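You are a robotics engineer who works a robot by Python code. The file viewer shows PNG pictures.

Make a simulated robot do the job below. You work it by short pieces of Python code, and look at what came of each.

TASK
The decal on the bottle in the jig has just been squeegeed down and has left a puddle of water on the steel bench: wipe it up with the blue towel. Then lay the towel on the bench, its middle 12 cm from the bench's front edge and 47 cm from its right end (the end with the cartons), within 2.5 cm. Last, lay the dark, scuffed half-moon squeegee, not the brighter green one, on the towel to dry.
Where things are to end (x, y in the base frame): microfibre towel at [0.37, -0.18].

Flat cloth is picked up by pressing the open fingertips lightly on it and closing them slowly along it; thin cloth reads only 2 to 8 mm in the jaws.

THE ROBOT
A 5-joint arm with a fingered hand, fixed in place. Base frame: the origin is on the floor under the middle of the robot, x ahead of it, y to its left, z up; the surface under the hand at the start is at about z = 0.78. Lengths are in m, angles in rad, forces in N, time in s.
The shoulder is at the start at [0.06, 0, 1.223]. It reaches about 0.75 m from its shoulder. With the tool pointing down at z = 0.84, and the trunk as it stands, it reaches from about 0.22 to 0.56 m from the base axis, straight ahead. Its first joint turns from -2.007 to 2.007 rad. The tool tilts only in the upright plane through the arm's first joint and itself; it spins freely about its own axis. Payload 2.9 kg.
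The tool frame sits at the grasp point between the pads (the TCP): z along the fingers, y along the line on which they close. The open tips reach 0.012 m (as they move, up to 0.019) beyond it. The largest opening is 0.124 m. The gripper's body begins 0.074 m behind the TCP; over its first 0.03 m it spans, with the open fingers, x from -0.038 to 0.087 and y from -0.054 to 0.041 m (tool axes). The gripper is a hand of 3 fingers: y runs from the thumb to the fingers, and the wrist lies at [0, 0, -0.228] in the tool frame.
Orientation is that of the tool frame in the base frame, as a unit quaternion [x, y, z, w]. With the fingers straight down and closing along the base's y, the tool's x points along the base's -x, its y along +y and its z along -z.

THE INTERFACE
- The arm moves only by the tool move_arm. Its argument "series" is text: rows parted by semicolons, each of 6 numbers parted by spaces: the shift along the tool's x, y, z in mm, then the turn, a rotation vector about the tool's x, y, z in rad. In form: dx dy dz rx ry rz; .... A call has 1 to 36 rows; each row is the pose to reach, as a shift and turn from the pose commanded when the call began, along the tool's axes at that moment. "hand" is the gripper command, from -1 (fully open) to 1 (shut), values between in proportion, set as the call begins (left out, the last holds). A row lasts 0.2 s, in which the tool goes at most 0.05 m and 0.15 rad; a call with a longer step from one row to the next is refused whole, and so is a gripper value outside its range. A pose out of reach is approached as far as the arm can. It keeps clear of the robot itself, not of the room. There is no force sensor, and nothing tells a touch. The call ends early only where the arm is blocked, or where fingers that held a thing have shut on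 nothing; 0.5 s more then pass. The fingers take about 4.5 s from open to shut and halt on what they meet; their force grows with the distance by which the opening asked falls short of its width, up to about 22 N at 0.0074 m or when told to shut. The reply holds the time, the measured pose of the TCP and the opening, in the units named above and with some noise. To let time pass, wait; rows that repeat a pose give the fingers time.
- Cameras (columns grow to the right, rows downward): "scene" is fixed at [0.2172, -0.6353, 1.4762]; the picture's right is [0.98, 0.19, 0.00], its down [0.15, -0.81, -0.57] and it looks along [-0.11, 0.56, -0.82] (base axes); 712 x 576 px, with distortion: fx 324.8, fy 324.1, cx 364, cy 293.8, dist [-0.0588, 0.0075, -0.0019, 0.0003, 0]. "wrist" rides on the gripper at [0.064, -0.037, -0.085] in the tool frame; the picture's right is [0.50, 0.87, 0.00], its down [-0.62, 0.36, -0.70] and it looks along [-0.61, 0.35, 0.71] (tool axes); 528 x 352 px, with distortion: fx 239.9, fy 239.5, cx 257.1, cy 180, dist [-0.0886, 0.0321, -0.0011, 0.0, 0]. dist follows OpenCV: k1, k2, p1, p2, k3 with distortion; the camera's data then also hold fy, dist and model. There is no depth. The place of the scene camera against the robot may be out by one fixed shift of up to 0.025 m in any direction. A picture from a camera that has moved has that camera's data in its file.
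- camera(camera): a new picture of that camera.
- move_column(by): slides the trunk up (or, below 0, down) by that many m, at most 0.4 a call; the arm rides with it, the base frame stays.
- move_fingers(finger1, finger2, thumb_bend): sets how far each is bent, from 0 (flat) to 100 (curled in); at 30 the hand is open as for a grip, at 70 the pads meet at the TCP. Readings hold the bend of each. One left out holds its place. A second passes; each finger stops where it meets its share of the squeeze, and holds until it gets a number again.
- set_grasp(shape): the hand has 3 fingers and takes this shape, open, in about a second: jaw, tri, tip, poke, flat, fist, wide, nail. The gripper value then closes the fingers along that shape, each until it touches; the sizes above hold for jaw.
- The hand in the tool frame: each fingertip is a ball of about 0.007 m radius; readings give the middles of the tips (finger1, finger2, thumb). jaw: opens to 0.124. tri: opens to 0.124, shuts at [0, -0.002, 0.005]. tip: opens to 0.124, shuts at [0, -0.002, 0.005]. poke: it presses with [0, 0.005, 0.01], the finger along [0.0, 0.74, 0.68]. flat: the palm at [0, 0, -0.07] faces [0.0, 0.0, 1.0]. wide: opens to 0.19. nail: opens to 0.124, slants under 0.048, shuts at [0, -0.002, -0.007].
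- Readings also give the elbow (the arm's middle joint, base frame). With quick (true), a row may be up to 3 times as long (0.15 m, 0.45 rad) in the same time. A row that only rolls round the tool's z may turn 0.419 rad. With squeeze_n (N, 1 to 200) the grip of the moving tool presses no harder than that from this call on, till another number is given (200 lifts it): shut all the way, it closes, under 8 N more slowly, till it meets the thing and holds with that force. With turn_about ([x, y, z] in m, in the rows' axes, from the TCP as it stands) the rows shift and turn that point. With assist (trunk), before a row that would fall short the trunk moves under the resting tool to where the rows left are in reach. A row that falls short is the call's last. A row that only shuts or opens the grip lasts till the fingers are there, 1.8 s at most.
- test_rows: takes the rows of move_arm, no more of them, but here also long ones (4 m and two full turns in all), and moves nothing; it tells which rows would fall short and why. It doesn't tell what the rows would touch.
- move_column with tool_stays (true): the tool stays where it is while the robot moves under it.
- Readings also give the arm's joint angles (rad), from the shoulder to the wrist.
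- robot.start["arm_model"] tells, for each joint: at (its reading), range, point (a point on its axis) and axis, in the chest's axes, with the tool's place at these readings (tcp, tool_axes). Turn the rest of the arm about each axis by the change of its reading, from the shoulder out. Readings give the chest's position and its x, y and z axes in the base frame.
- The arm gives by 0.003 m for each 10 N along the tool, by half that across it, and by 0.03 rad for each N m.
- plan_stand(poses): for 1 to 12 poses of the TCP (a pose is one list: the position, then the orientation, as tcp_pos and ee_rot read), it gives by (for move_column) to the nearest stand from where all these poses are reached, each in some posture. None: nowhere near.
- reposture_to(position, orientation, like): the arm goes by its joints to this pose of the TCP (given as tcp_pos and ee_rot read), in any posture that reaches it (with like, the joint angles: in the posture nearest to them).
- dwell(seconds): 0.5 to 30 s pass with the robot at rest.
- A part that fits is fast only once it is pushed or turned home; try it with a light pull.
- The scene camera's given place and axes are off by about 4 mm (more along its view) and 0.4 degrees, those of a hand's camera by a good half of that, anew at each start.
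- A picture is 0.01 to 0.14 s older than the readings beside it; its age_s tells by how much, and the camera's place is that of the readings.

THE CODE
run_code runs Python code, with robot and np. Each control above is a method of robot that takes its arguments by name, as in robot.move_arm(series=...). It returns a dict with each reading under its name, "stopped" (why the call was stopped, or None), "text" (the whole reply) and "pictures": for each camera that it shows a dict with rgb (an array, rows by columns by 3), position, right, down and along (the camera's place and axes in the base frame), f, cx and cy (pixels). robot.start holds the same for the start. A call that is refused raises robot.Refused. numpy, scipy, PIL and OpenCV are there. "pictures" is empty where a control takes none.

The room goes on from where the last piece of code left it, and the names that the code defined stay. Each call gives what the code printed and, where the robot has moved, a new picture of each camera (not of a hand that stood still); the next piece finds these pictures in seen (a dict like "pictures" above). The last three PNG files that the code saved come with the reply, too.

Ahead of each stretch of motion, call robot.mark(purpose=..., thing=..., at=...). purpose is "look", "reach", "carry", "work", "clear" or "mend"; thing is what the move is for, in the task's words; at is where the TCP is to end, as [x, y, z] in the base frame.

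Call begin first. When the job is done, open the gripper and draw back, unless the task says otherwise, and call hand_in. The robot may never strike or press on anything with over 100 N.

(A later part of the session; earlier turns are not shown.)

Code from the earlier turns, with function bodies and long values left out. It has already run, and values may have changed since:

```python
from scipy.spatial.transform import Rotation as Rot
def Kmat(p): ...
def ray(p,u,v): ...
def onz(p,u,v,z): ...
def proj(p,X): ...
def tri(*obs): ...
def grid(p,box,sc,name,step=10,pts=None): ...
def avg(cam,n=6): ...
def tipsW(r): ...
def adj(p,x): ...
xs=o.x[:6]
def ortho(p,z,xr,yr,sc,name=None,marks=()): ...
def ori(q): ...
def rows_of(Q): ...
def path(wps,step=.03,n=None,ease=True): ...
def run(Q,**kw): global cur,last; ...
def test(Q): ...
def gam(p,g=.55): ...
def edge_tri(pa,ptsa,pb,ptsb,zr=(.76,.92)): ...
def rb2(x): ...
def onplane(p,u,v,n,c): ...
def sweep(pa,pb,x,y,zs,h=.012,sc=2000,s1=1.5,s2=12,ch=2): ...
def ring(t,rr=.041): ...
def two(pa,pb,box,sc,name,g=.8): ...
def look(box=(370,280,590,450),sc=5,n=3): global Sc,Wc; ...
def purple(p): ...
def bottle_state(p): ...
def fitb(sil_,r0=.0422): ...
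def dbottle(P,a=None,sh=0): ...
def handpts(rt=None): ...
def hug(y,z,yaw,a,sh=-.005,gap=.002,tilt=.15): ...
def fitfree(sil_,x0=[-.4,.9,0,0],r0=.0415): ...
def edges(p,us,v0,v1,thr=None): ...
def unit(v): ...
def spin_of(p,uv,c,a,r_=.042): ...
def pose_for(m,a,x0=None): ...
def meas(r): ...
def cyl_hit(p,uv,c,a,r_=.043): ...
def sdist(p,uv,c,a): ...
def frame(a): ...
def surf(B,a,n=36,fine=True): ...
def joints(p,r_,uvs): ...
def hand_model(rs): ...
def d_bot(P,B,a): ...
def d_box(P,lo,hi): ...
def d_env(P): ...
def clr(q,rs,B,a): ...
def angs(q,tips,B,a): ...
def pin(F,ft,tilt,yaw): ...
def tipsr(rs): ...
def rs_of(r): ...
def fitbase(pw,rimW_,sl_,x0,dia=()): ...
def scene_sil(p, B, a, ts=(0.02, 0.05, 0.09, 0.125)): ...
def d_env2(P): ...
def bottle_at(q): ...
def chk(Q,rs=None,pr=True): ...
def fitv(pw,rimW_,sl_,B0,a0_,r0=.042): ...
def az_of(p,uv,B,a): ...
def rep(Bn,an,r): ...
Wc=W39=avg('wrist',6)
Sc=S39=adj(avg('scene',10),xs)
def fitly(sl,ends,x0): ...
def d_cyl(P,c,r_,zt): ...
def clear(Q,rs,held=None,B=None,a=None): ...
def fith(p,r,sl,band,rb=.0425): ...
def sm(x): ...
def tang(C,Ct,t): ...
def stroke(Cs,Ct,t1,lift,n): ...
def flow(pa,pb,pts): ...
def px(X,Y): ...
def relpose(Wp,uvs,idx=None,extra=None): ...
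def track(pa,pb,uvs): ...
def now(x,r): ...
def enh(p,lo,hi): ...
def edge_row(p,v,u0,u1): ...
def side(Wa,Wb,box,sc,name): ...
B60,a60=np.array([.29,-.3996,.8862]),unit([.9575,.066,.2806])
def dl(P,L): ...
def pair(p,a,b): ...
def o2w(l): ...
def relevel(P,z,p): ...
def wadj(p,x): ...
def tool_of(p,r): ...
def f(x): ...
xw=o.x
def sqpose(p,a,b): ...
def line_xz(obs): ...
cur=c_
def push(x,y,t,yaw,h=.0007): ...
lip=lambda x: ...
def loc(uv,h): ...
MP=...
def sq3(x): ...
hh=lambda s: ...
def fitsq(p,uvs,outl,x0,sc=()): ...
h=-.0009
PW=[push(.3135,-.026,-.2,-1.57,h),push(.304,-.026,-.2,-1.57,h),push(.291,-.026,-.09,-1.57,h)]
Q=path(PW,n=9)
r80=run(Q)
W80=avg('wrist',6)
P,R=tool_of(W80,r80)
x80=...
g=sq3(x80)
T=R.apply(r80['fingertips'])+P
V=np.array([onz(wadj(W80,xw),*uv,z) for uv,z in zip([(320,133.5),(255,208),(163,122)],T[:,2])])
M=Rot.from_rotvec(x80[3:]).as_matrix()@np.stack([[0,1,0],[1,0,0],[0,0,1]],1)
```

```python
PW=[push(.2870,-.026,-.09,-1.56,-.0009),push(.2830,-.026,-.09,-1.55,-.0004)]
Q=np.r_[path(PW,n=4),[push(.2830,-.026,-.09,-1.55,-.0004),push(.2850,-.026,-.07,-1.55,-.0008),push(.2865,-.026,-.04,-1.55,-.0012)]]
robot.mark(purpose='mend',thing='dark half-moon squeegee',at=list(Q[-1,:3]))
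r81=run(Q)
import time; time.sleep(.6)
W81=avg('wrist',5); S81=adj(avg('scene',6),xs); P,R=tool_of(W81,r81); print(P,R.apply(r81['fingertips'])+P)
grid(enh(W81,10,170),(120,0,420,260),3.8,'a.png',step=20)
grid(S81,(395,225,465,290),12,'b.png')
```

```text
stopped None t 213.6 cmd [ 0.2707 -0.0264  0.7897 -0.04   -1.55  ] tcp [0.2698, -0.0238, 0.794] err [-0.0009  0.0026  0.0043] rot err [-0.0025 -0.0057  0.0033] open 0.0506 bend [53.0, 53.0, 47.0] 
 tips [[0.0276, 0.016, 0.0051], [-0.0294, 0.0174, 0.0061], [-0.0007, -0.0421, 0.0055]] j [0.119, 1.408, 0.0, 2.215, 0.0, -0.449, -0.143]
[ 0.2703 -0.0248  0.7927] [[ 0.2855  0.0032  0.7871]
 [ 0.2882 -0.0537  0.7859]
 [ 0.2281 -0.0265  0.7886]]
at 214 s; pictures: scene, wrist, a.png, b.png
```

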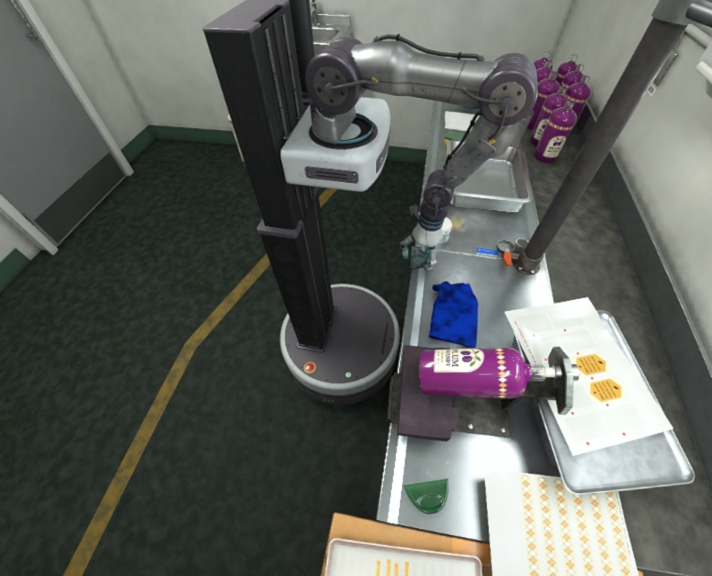

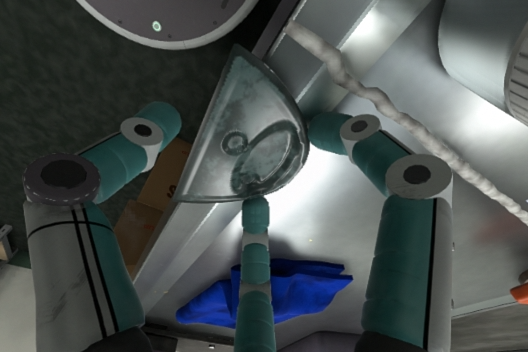

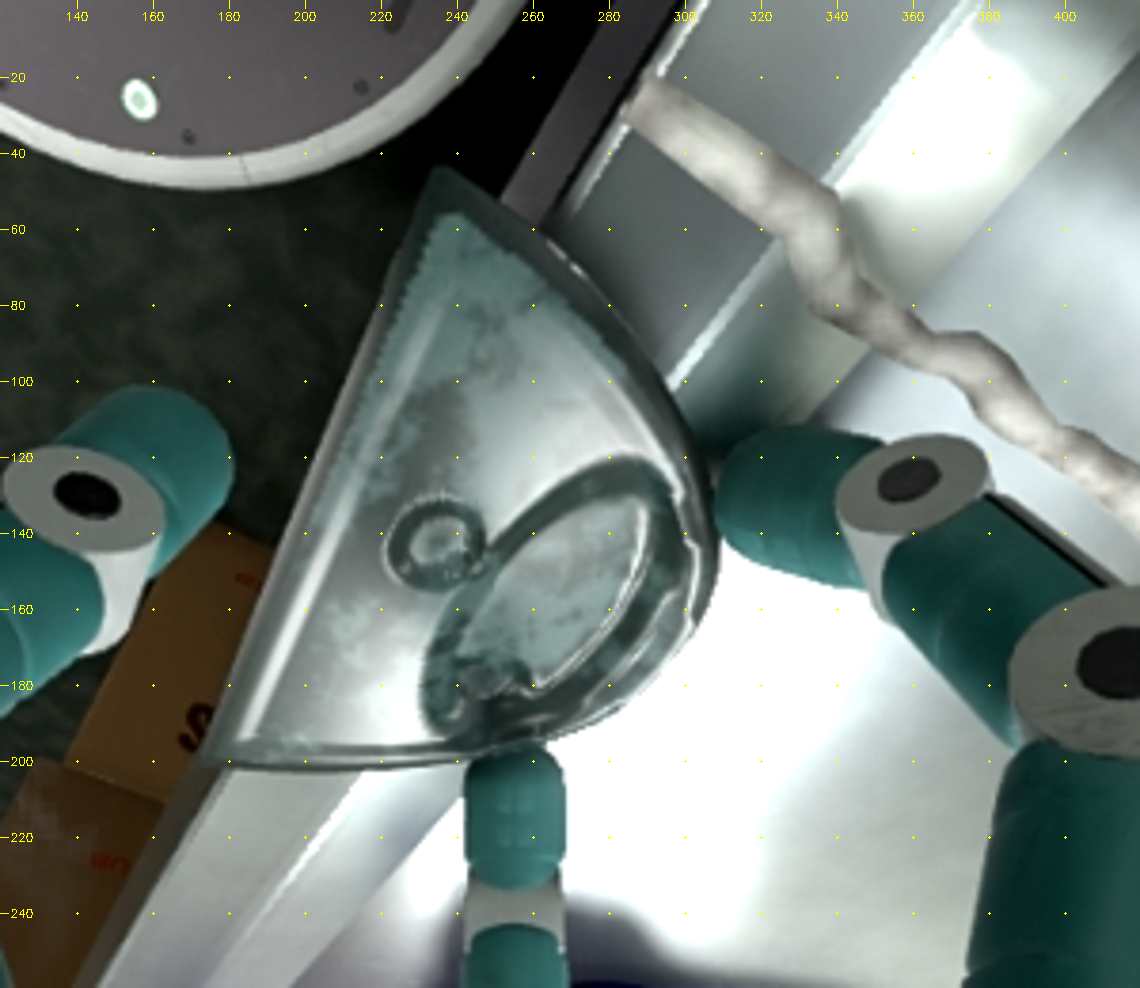

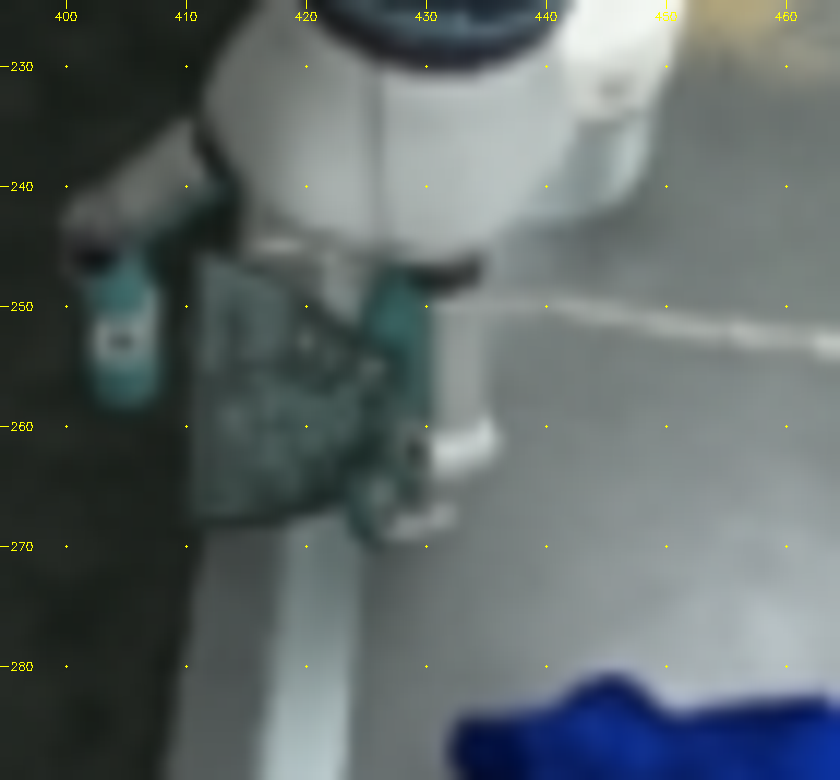

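```python
x81=fitsq(W81,np.array([(235,43),(172,201),(234,142),(249,176.5),(287,120)]),[(262,61),(285,85),(302,113),(308,150),(300,170),(280,188),(235,201),(205,202.5)],[.24,-.025,.79,0,.2,0])
def rpt(x,W_,r_,tuv):
    g=sq3(x); print('corners',g(MP[:2]),'apex',g([[0,.0525,0]]),'sides',g([[.027,.038,0],[-.027,.038,0]]))
    P,R=tool_of(W_,r_); T=R.apply(r_['fingertips'])+P
    V=np.array([onz(wadj(W_,xw),*uv,z) for uv,z in zip(tuv,T[:,2])]); print(V)
    M=Rot.from_rotvec(x[3:]).as_matrix()@np.stack([[0,1,0],[1,0,0],[0,0,1]],1); print('tips in squeegee frame',(V-x[:3])@M)
rpt(x81,W81,r81,[(325.5,131),(255,208),(163,122)])
```

```text
[ 0.242  -0.027   0.79   -0.0193  0.2463  0.079 ] [-0.   0.3  0.2 -0.4 -0.2 -0.6 -0.3  0.9 -1.8  0.7  0.6  0.4  0.3  0.7
 -0.5 -0.8  0.4  0.9]
corners [[ 0.2389  0.0146  0.7908]
 [ 0.2456 -0.0685  0.7916]] apex [[ 0.2927 -0.023   0.7772]] sides [[ 0.2765  0.0028  0.7805]
 [ 0.2809 -0.051   0.781 ]]
[[ 0.2865  0.0043  0.7871]
 [ 0.2883 -0.0552  0.7859]
 [ 0.2276 -0.027   0.7886]]
tips in squeegee frame [[ 0.0276  0.0461  0.0089]
 [-0.0318  0.0436  0.0064]
 [ 0.0012 -0.0136 -0.0048]]
at 214 s; pictures: none, as the robot has not moved
```

```python
Q=np.array([push(.2835,-.026,-.07,-1.53,-.0006),push(.2805,-.026,-.09,-1.52,.0002),push(.2785,-.026,-.09,-1.52,.0008),push(.2785,-.026,-.09,-1.52,.0008),push(.2805,-.026,-.07,-1.52,.0003),push(.2830,-.026,-.03,-1.52,-.0005)])
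robot.mark(purpose='mend',thing='dark half-moon squeegee',at=list(Q[-1,:3]))
r82=run(Q)
time.sleep(.6)
W82=avg('wrist',5); S82=adj(avg('scene',6),xs); P,R=tool_of(W82,r82); print(P,R.apply(r82['fingertips'])+P)
grid(enh(W82,10,170),(120,0,420,260),3.8,'a.png',step=20)
grid(S82,(395,225,465,290),12,'b.png')
```

```text
stopped None t 215.1 cmd [ 0.2671 -0.0268  0.7903 -0.03   -1.52  ] tcp [0.2675, -0.0246, 0.7956] err [0.0004 0.0022 0.0053] rot err [-0.0017 -0.0042  0.003 ] open 0.0506 bend [53.0, 52.0, 47.0] 
 tips [[0.0284, 0.0155, 0.0034], [-0.0294, 0.0174, 0.0061], [-0.0007, -0.0421, 0.0055]] j [0.127, 1.414, 0.0, 2.238, 0.0, -0.485, -0.182]
[ 0.2658 -0.0256  0.7939] [[ 0.2797  0.0036  0.7902]
 [ 0.2846 -0.054   0.7872]
 [ 0.2237 -0.0286  0.7894]]
at 215 s; pictures: scene, wrist, a.png, b.png
```

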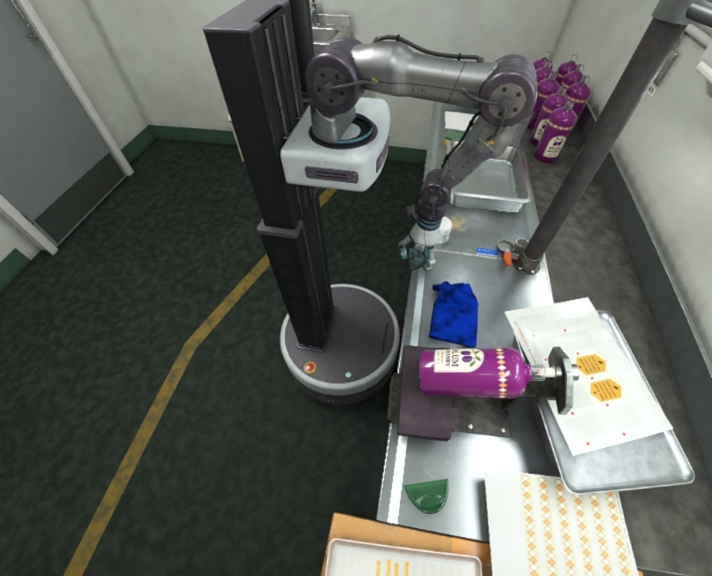

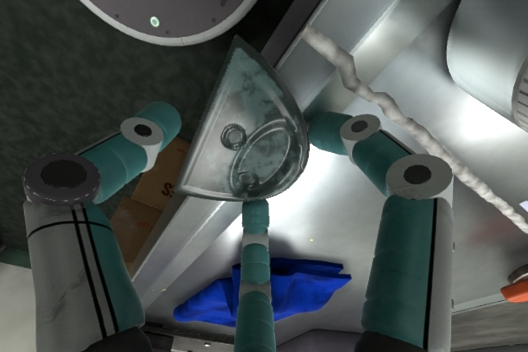

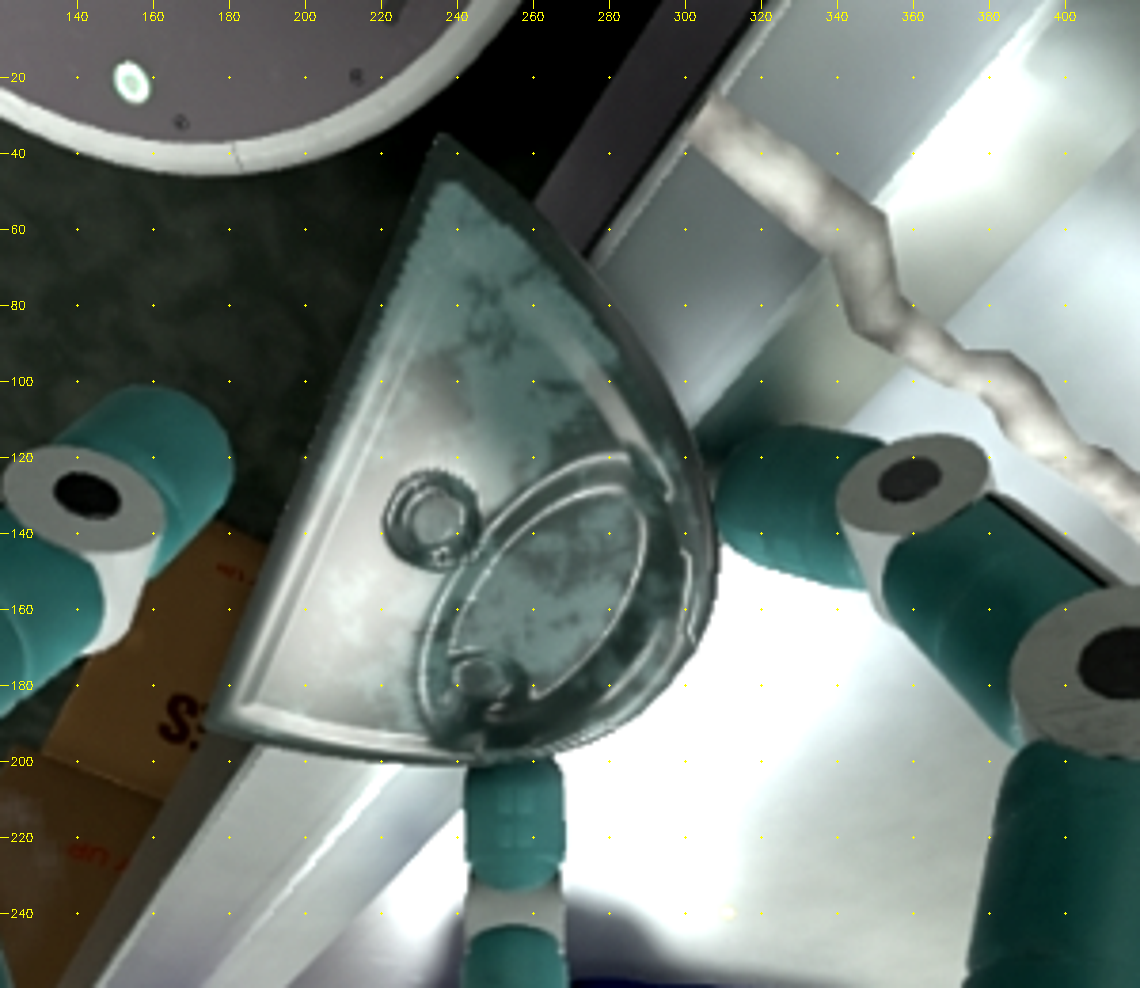

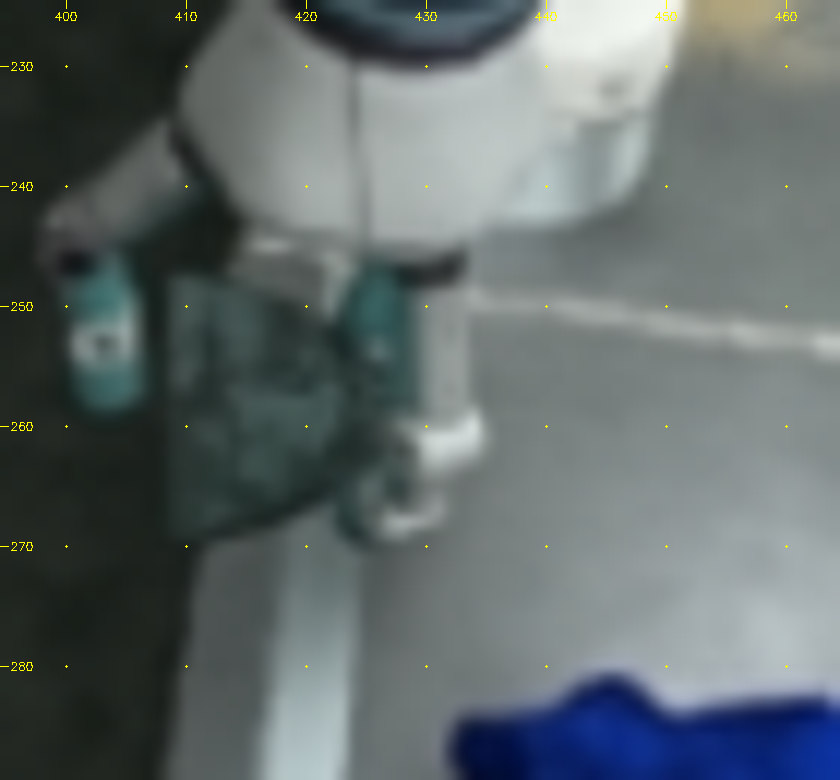

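```python
x82=fitsq(W82,np.array([(235.5,35),(173.5,191),(233,136),(246.5,177.5),(284,118.5)]),[(258,54),(280,77),(300,110),(308,150),(302,171),(280,191),(235,201),(205,198)],[.236,-.027,.785,0,0,.08])
rpt(x82,W82,r82,[(325.5,131),(255,208),(163,122)])
```

```text
[ 0.237  -0.0288  0.7837 -0.0304  0.0194  0.1033] [-0.6  1.4 -0.5 -0.2 -0.4 -1.1 -0.  -1.  -1.4 -0.   1.4  0.8  0.5  0.8
  0.2  0.3 -0.   0.7]
corners [[ 0.2327  0.0126  0.7837]
 [ 0.2413 -0.0702  0.7861]] apex [[ 0.2892 -0.0234  0.7826]] sides [[ 0.272   0.0019  0.7821]
 [ 0.2775 -0.0518  0.7837]]
[[ 0.2804  0.0043  0.7902]
 [ 0.285  -0.0559  0.7872]
 [ 0.2233 -0.0292  0.7894]]
tips in squeegee frame [[ 0.0283  0.0465  0.0083]
 [-0.0319  0.0449  0.0035]
 [ 0.0008 -0.0137  0.0055]]
at 215 s; pictures: none, as the robot has not moved
```

```python
Q=path([push(.2830,-.027,.058,-1.49,-.0013)],n=4); test(Q)
robot.mark(purpose='reach',thing='dark half-moon squeegee',at=list(Q[-1,:3]))
r83=run(Q,squeeze_n=8)
W83=avg('wrist',5); P,R=tool_of(W83,r83); print(P,R.apply(r83['fingertips'])+P)
grid(enh(W83,10,170),(120,0,420,260),3.8,'a.png',step=20)
```

```text
every row is in reach
fingertips at the last pose, as now bent (base frame): [[0.28, 0.002, 0.785], [0.286, -0.055, 0.784], [0.225, -0.031, 0.782]]
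stopped None t 216.4 cmd [ 0.2668 -0.0283  0.7881  0.058  -1.49  ] tcp [0.2677, -0.0249, 0.7946] err [0.0009 0.0034 0.0065] rot err [ 0.0009 -0.0094 -0.0043] open 0.0498 bend [54.0, 52.0, 47.0] 
 tips [[0.0284, 0.0155, 0.0034], [-0.0285, 0.0162, 0.0069], [-0.0007, -0.0421, 0.0055]] j [0.124, 1.45, 0.0, 2.3, 0.0, -0.677, -0.201]
[ 0.2669 -0.0246  0.7915] [[ 0.2804  0.0049  0.7888]
 [ 0.2857 -0.0518  0.7861]
 [ 0.2255 -0.0286  0.7833]]
at 216 s; pictures: scene, wrist, a.png
```

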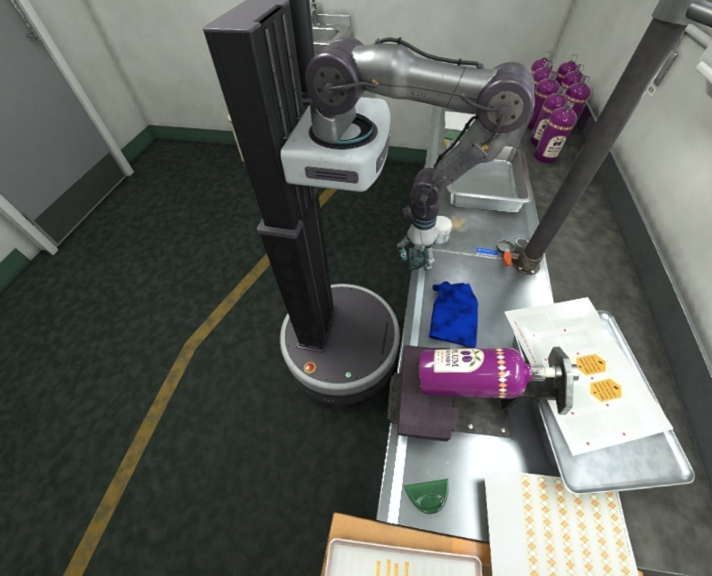

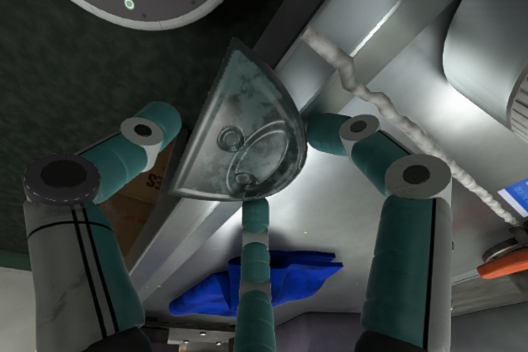

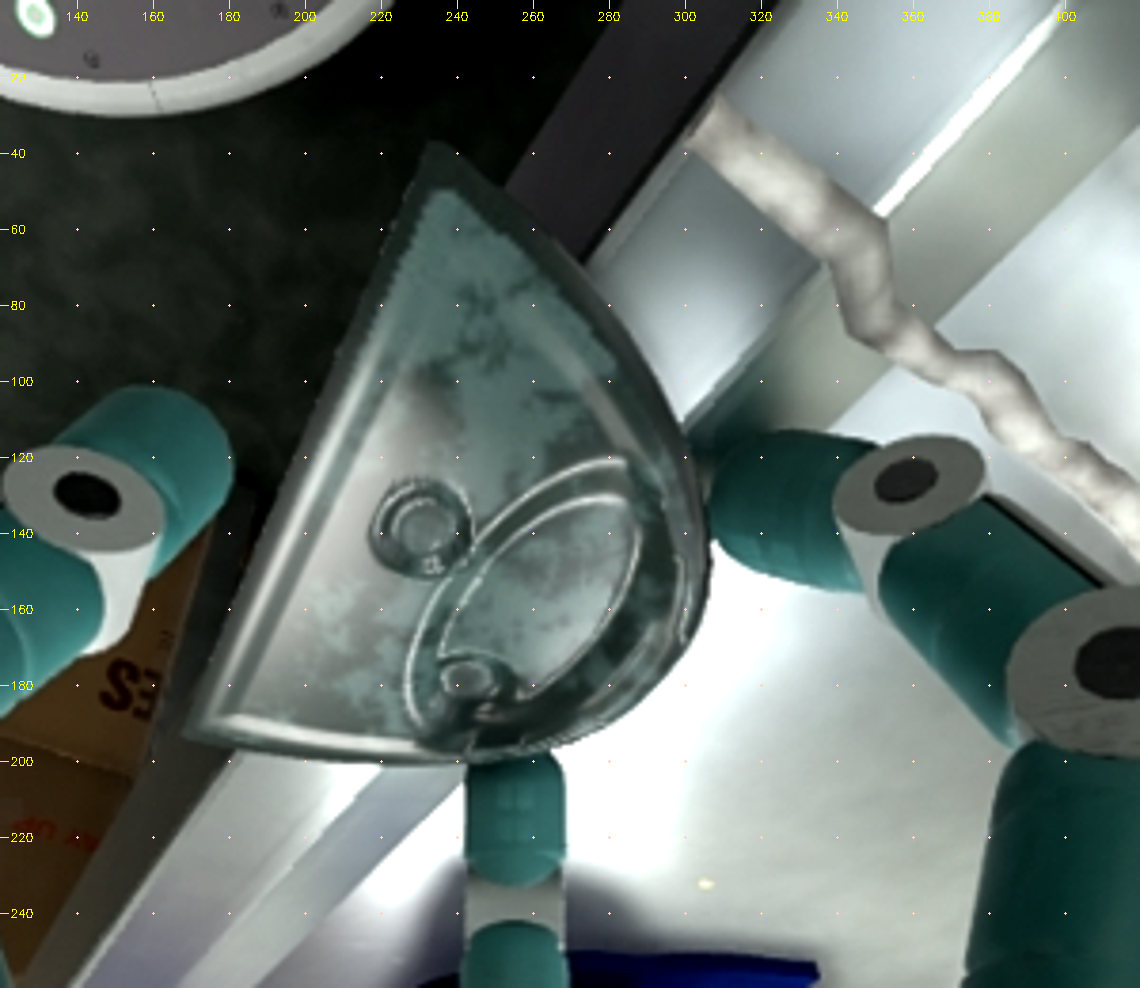

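```python
x83=fitsq(W83,np.array([(234,36.5),(167,194.5),(230,138.5),(243,178),(283,119.5)]),[(258,55),(280,79),(300,114),(306,150),(300,171),(278,191),(235,201),(205,200)],[.236,-.027,.785,0,0,.08])
rpt(x83,W83,r83,[(324,131.5),(255,208),(163,122)])
P,R=tool_of(W83,r83); th=R.apply(r83['fingertips'][2])+P; dzt=th[2]-(x83[2]+.0008); print('thumb above edge mid',dzt)
if abs(dzt)<.0016:
    r84=last=robot.move_fingers(finger1=56,finger2=56,thumb_bend=57); print(r84['bend'],r84['fingertips'],r84['opening'],r84['clock'])
    time.sleep(1.)
    W84=avg('wrist',5); side(W83,W84,(120,0,400,260),2.2,'a.png')
```

```text
[ 0.2372 -0.0279  0.7835 -0.0341  0.024   0.0993] [-0.3  0.6 -0.1 -0.4 -0.2 -0.8  0.4 -0.2 -1.3  0.8  0.8  0.5  0.2  0.7
 -0.4 -0.4  0.4  1.1]
corners [[ 0.2331  0.0136  0.7833]
 [ 0.2413 -0.0693  0.786 ]] apex [[ 0.2894 -0.0227  0.7821]] sides [[ 0.2723  0.0027  0.7816]
 [ 0.2777 -0.051   0.7834]]
[[ 0.2807  0.0052  0.7888]
 [ 0.288  -0.0554  0.7861]
 [ 0.2251 -0.0292  0.7833]]
tips in squeegee frame [[ 0.0283  0.0464  0.0075]
 [-0.0325  0.0478  0.0028]
 [-0.0002 -0.0122 -0.0005]]
thumb above edge mid -0.0009979099967887262
[54.0, 54.0, 53.0] [[0.0284, 0.0155, 0.0034], [-0.0255, 0.0149, 0.0064], [-0.001, -0.0349, 0.0057]] 0.0433 217.4
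at 217 s; pictures: scene, wrist, a.png
```

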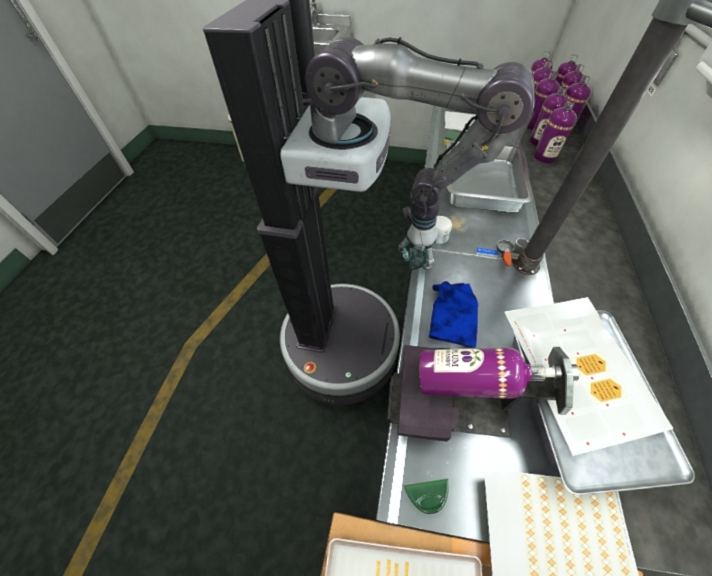

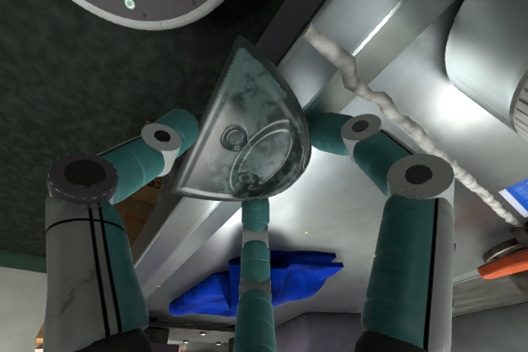

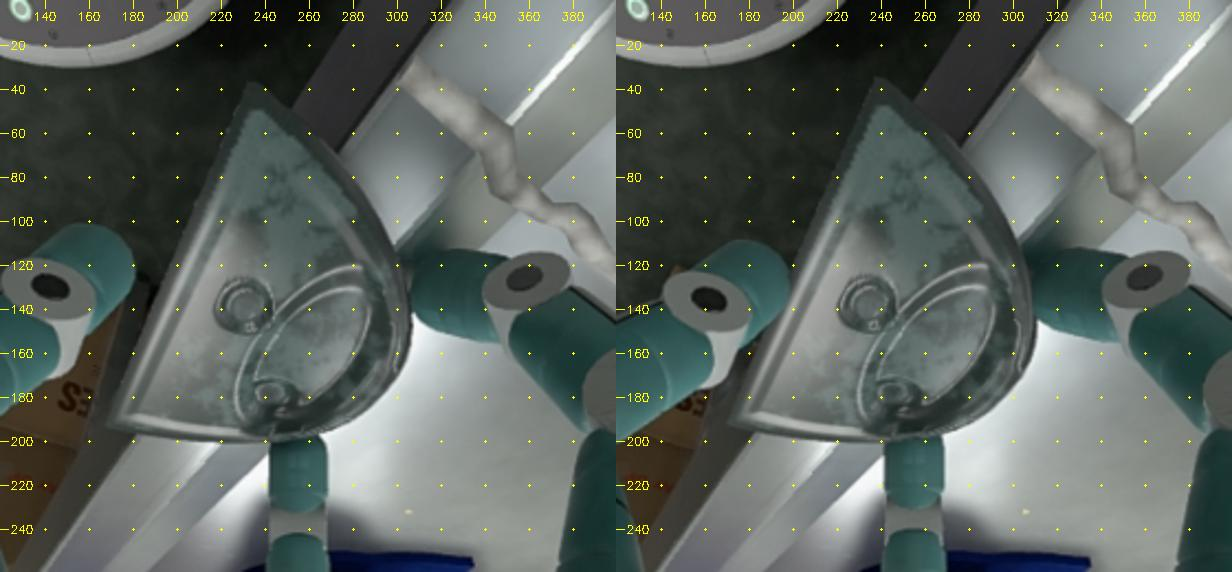

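```python
Q=np.array([cur+[dx,dy,dz,0,0] for dx,dy,dz in[(0,0,.001),(.0005,0,.0025),(.002,0,.0045),(.006,0,.007),(.014,-.001,.010),(.026,-.003,.013),(.038,-.006,.016),(.046,-.009,.019)]])
robot.mark(purpose='carry',thing='dark half-moon squeegee',at=[.372,-.205,.806])
r85=run(Q)
W85=avg('wrist',5); S85=adj(avg('scene',8),xs); side(W84,W85,(120,0,400,260),2.2,'a.png')
grid(gam(S85,.8),(400,225,510,360),8,'b.png')
grid(gam(W85,.7),(100,200,400,352),3.6,'c.png',step=20)
```

```text
stopped None t 219.5 cmd [ 0.3128 -0.0373  0.8071  0.058  -1.49  ] tcp [0.312, -0.0381, 0.809] err [-0.0008 -0.0008  0.0019] rot err [-0.0004  0.0003 -0.0015] open 0.0438 bend [53.0, 55.0, 53.0] 
 tips [[0.0288, 0.0163, 0.0045], [-0.0255, 0.0149, 0.0064], [-0.001, -0.0349, 0.0057]] j [0.145, 1.339, 0.0, 2.182, 0.0, -0.438, -0.225]
at 219 s; pictures: scene, wrist, a.png, b.png, c.png
```

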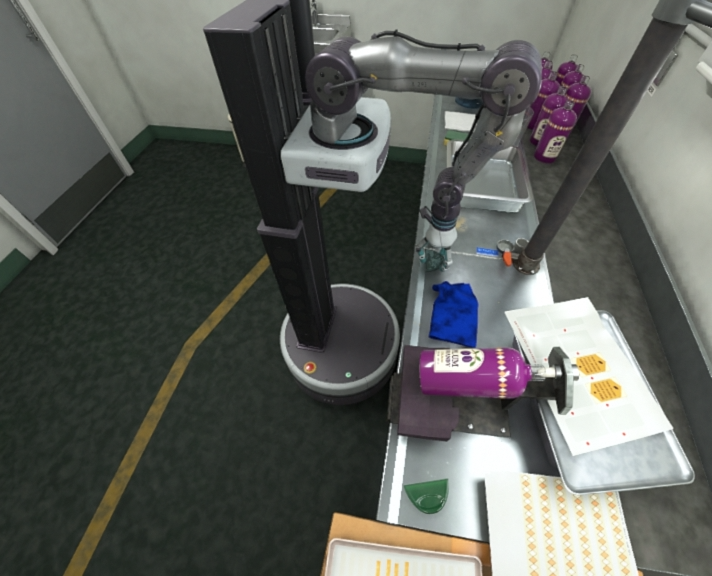

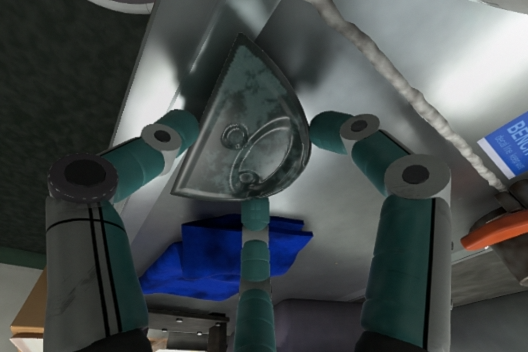

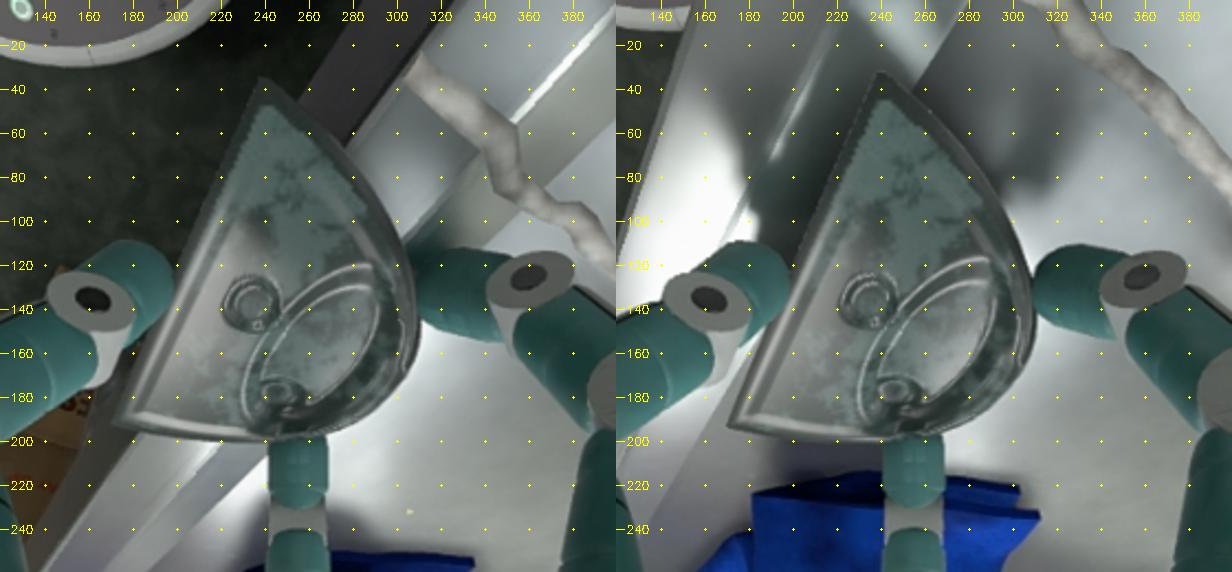

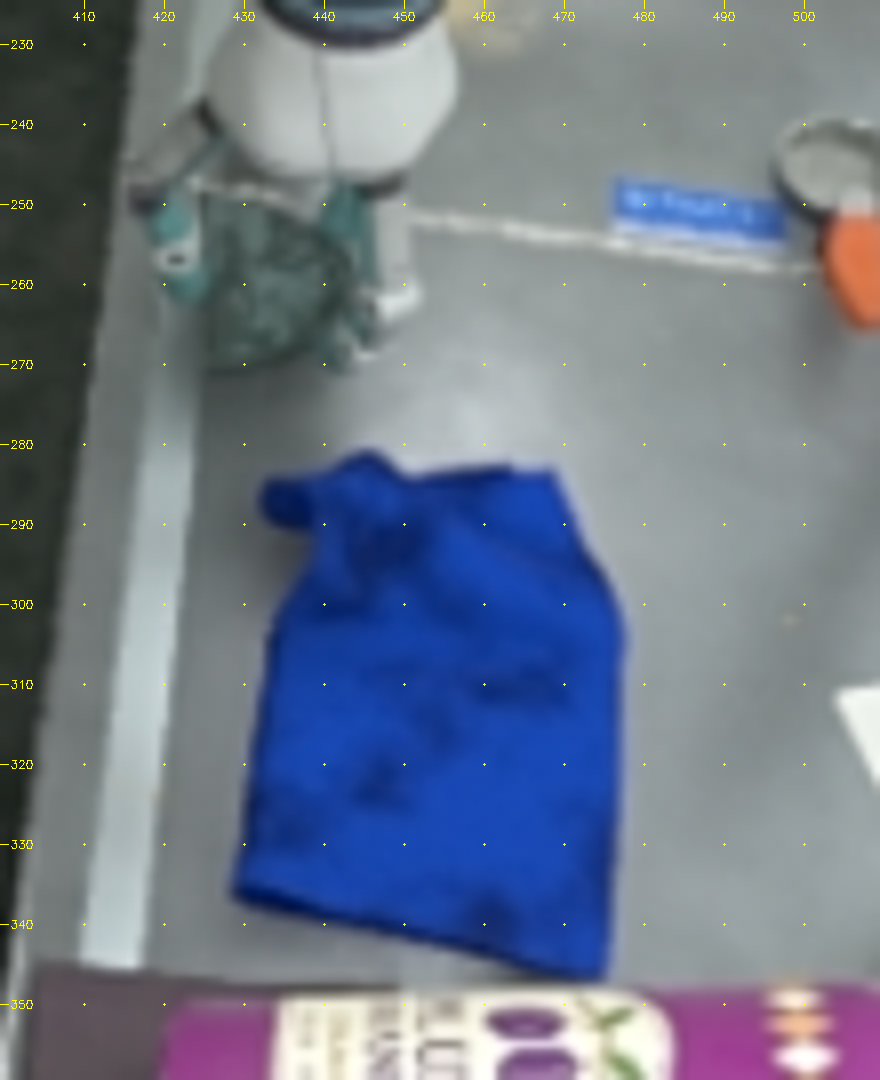

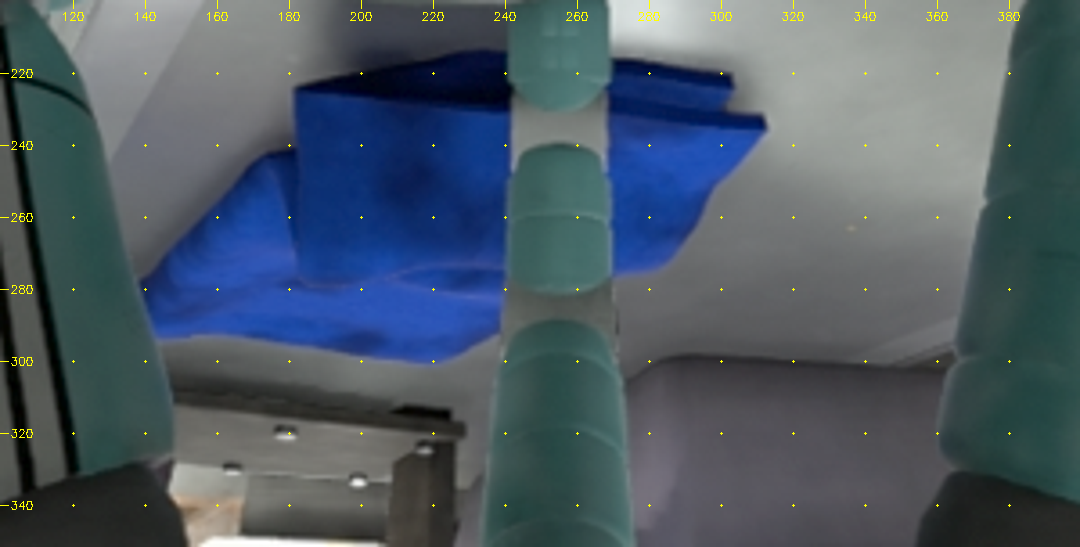

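```python
import inspect
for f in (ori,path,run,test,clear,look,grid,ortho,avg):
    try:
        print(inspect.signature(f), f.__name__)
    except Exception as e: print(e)
print(cur)
print({k:v for k,v in last.items() if k not in('pictures','text')})
S=adj(avg('scene',6),xs); W=avg('wrist',6)
from PIL import Image
Image.fromarray(np.clip(S['rgb'],0,255).astype('uint8')).resize((1424,1152),Image.LANCZOS).save('s.png')
Image.fromarray(np.clip(W['rgb'],0,255).astype('uint8')).resize((1320,880),Image.LANCZOS).save('w.png')
```

```text
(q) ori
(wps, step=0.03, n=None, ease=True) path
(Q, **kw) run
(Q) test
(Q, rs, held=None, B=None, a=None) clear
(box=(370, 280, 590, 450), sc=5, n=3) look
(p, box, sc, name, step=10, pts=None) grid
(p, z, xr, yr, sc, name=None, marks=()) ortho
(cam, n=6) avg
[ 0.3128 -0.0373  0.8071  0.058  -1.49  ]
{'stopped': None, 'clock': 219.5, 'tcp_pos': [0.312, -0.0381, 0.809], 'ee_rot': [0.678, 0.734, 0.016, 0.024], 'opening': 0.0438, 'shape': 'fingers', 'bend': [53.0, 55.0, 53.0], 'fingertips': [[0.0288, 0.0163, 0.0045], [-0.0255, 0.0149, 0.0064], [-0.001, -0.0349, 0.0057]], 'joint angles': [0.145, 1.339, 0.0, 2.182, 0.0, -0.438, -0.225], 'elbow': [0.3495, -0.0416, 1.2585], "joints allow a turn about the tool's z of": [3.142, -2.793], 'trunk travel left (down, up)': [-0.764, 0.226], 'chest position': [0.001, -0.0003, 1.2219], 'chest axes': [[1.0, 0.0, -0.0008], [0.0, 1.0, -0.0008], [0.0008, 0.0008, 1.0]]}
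at 219 s; pictures: s.png, w.png
```

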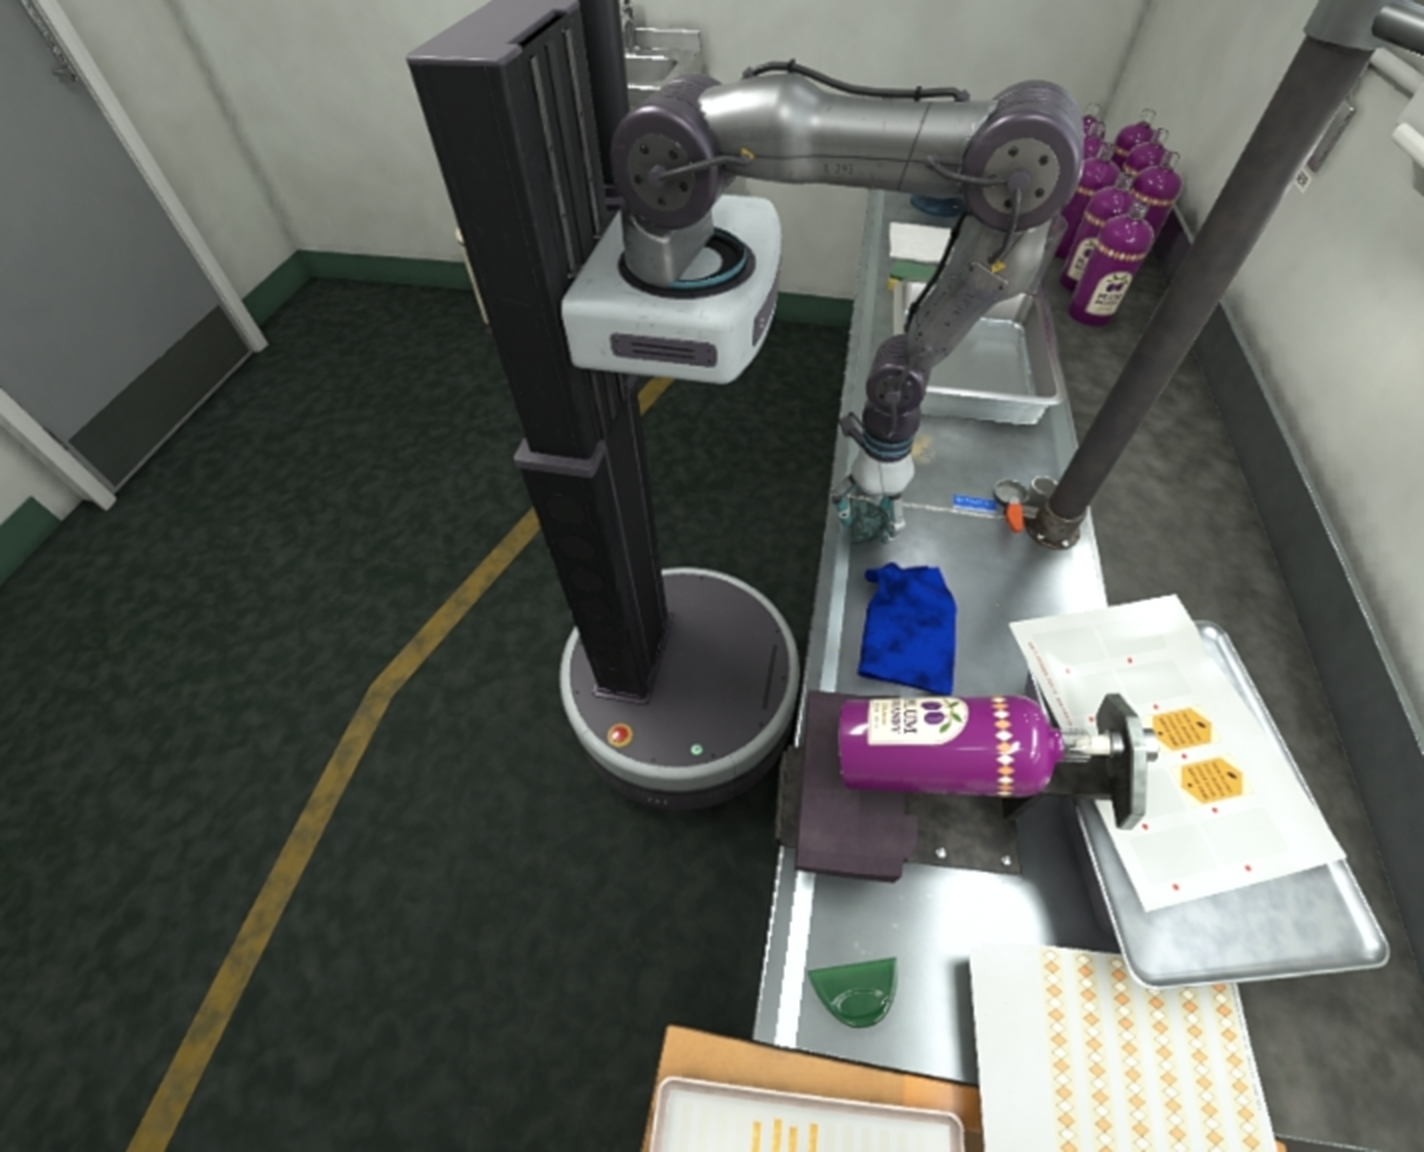

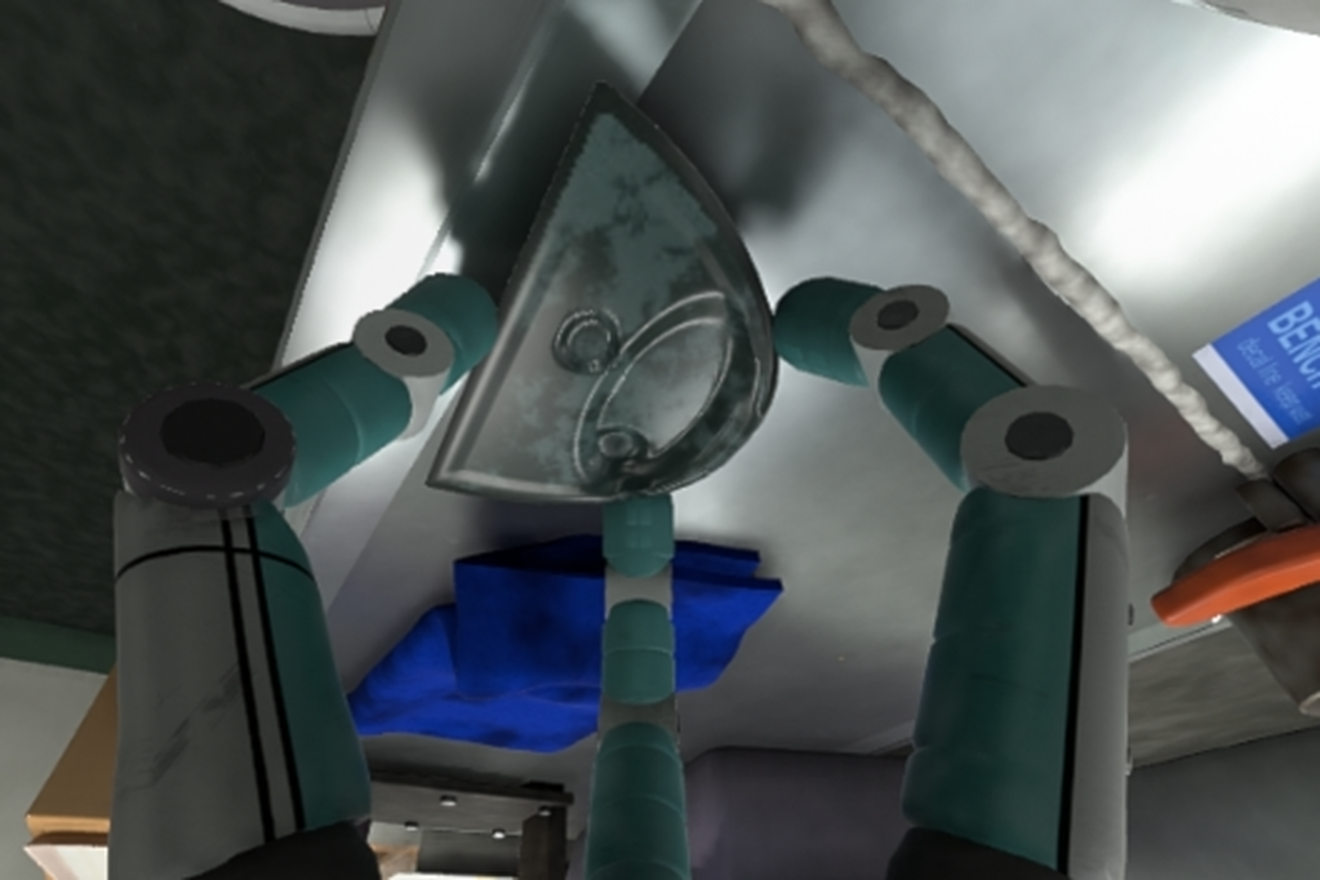

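```python
wps=[[0.322,-0.042,0.838,0.05,-1.49],[0.345,-0.10,0.856,0.04,-1.51],[0.364,-0.18,0.848,0.04,-1.54],[0.368,-0.208,0.826,0.04,-1.55]]
Q=path(wps,n=16)
print(np.round(np.array(Q),3))
print(test(Q))
try: print(clear(Q,rs_of(last),B=B60,a=a60))
except Exception as e: print('err',e)
ortho(S,0.79,(0.26,0.48),(-0.32,-0.02),3000,'o.png',marks=[(0.37,-0.18),(0.368,-0.208)])
```

```text
[[ 0.315 -0.038  0.816  0.056 -1.49 ]
 [ 0.318 -0.039  0.827  0.053 -1.49 ]
 [ 0.321 -0.041  0.836  0.051 -1.49 ]
 [ 0.325 -0.046  0.843  0.048 -1.491]
 [ 0.331 -0.058  0.848  0.045 -1.495]
 [ 0.337 -0.075  0.853  0.042 -1.501]
 [ 0.343 -0.093  0.856  0.04  -1.508]
 [ 0.348 -0.11   0.856  0.04  -1.514]
 [ 0.353 -0.127  0.855  0.04  -1.52 ]
 [ 0.357 -0.144  0.854  0.04  -1.526]
 [ 0.36  -0.16   0.852  0.04  -1.533]
 [ 0.363 -0.174  0.849  0.04  -1.538]
 [ 0.365 -0.185  0.846  0.04  -1.542]
 [ 0.366 -0.195  0.839  0.04  -1.545]
 [ 0.367 -0.202  0.832  0.04  -1.548]
 [ 0.368 -0.208  0.826  0.04  -1.55 ]]
every row is in reach
fingertips at the last pose, as now bent (base frame): [[0.384, -0.178, 0.822], [0.383, -0.233, 0.822], [0.333, -0.208, 0.82]]
None
{('f1', 'towel'): np.float64(17.5), ('f2', 'towel'): np.float64(19.0), ('th', 'towel'): np.float64(16.4)}
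{('body', 'jar'): np.float64(0.06810397847154567), ('body', 'lever'): np.float64(0.17104648688382282), ('body', 'lid'): np.float64(0.19206376243040704), ('body', 'pole'): np.float64(0.17182386471300845), ('body', 'bench'): np.float64(0.10551546877327356), ('body', 'towel'): np.float64(0.08151729704079896), ('body', 'sq'): np.float64(0.1702222408650867), ('body', 'tub'): np.float64(0.19324116647016928), ('body', 'bottle'): np.float64(0.10461594275735725), ('cam', 'jar'): np.float64(0.05855226708518364), ('cam', 'lever'): np.float64(0.2164944976177026), ('cam', 'lid'): np.float64(0.23406886133905705), ('cam', 'pole'): np.float64(0.22315959539280872), ('cam', 'bench'): np.float64(0.10789107411227918), ('cam', 'towel'): np.float64(0.0849222097047523), ('cam', 'sq'): np.float64(0.1938377725667367), ('cam', 'tub'): np.float64(0.15845730281968737), ('cam', 'bottle'): np.float64(0.19897655418762467), ('f1', 'jar'): np.float64(0.0344411024925821), ('f1', 'lever'): np.float64(0.14547269439740212), ('f1', 'lid'): np.float64(0.165086978158671), ('f1', 'pole'): np.float64(0.17412137760958832), ('f1', 'bench'): np.float64(0.0253857828517507), ('f1', 'towel'): np.float64(0.017540659508421937), ('f1', 'sq'): np.float64(0.1314351755366434), ('f1', 'tub'): np.float64(0.17204704887489983), ('f1', 'bottle'): np.float64(0.16324457628805733), ('f2', 'jar'): np.float64(0.1024531021434335), ('f2', 'lever'): np.float64(0.15873759104351617), ('f2', 'lid'): np.float64(0.19323921145115966), ('f2', 'pole'): np.float64(0.19985677595761214), ('f2', 'bench'): np.float64(0.026273593281961723), ('f2', 'towel'): np.float64(0.019032088628741124), ('f2', 'sq'): np.float64(0.17383686891681235), ('f2', 'tub'): np.float64(0.24645210532609335), ('f2', 'bottle'): np.float64(0.09825568400618323), ('th', 'jar'): np.float64(0.08485052132314827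), ('th', 'lever'): np.float64(0.1995672298856156), ('th', 'lid'): np.float64(0.22395753100240684), ('th', 'pole'): np.float64(0.24029205647045415), ('th', 'bench'): np.float64(0.02279924192542144), ('th', 'towel'): np.float64(0.01637158731512673), ('th', 'sq'): np.float64(0.19118342761812712), ('th', 'tub'): np.float64(0.22833065430209482), ('th', 'bottle'): np.float64(0.13918907273248401)}
at 219 s; pictures: scene, wrist, o.png
```

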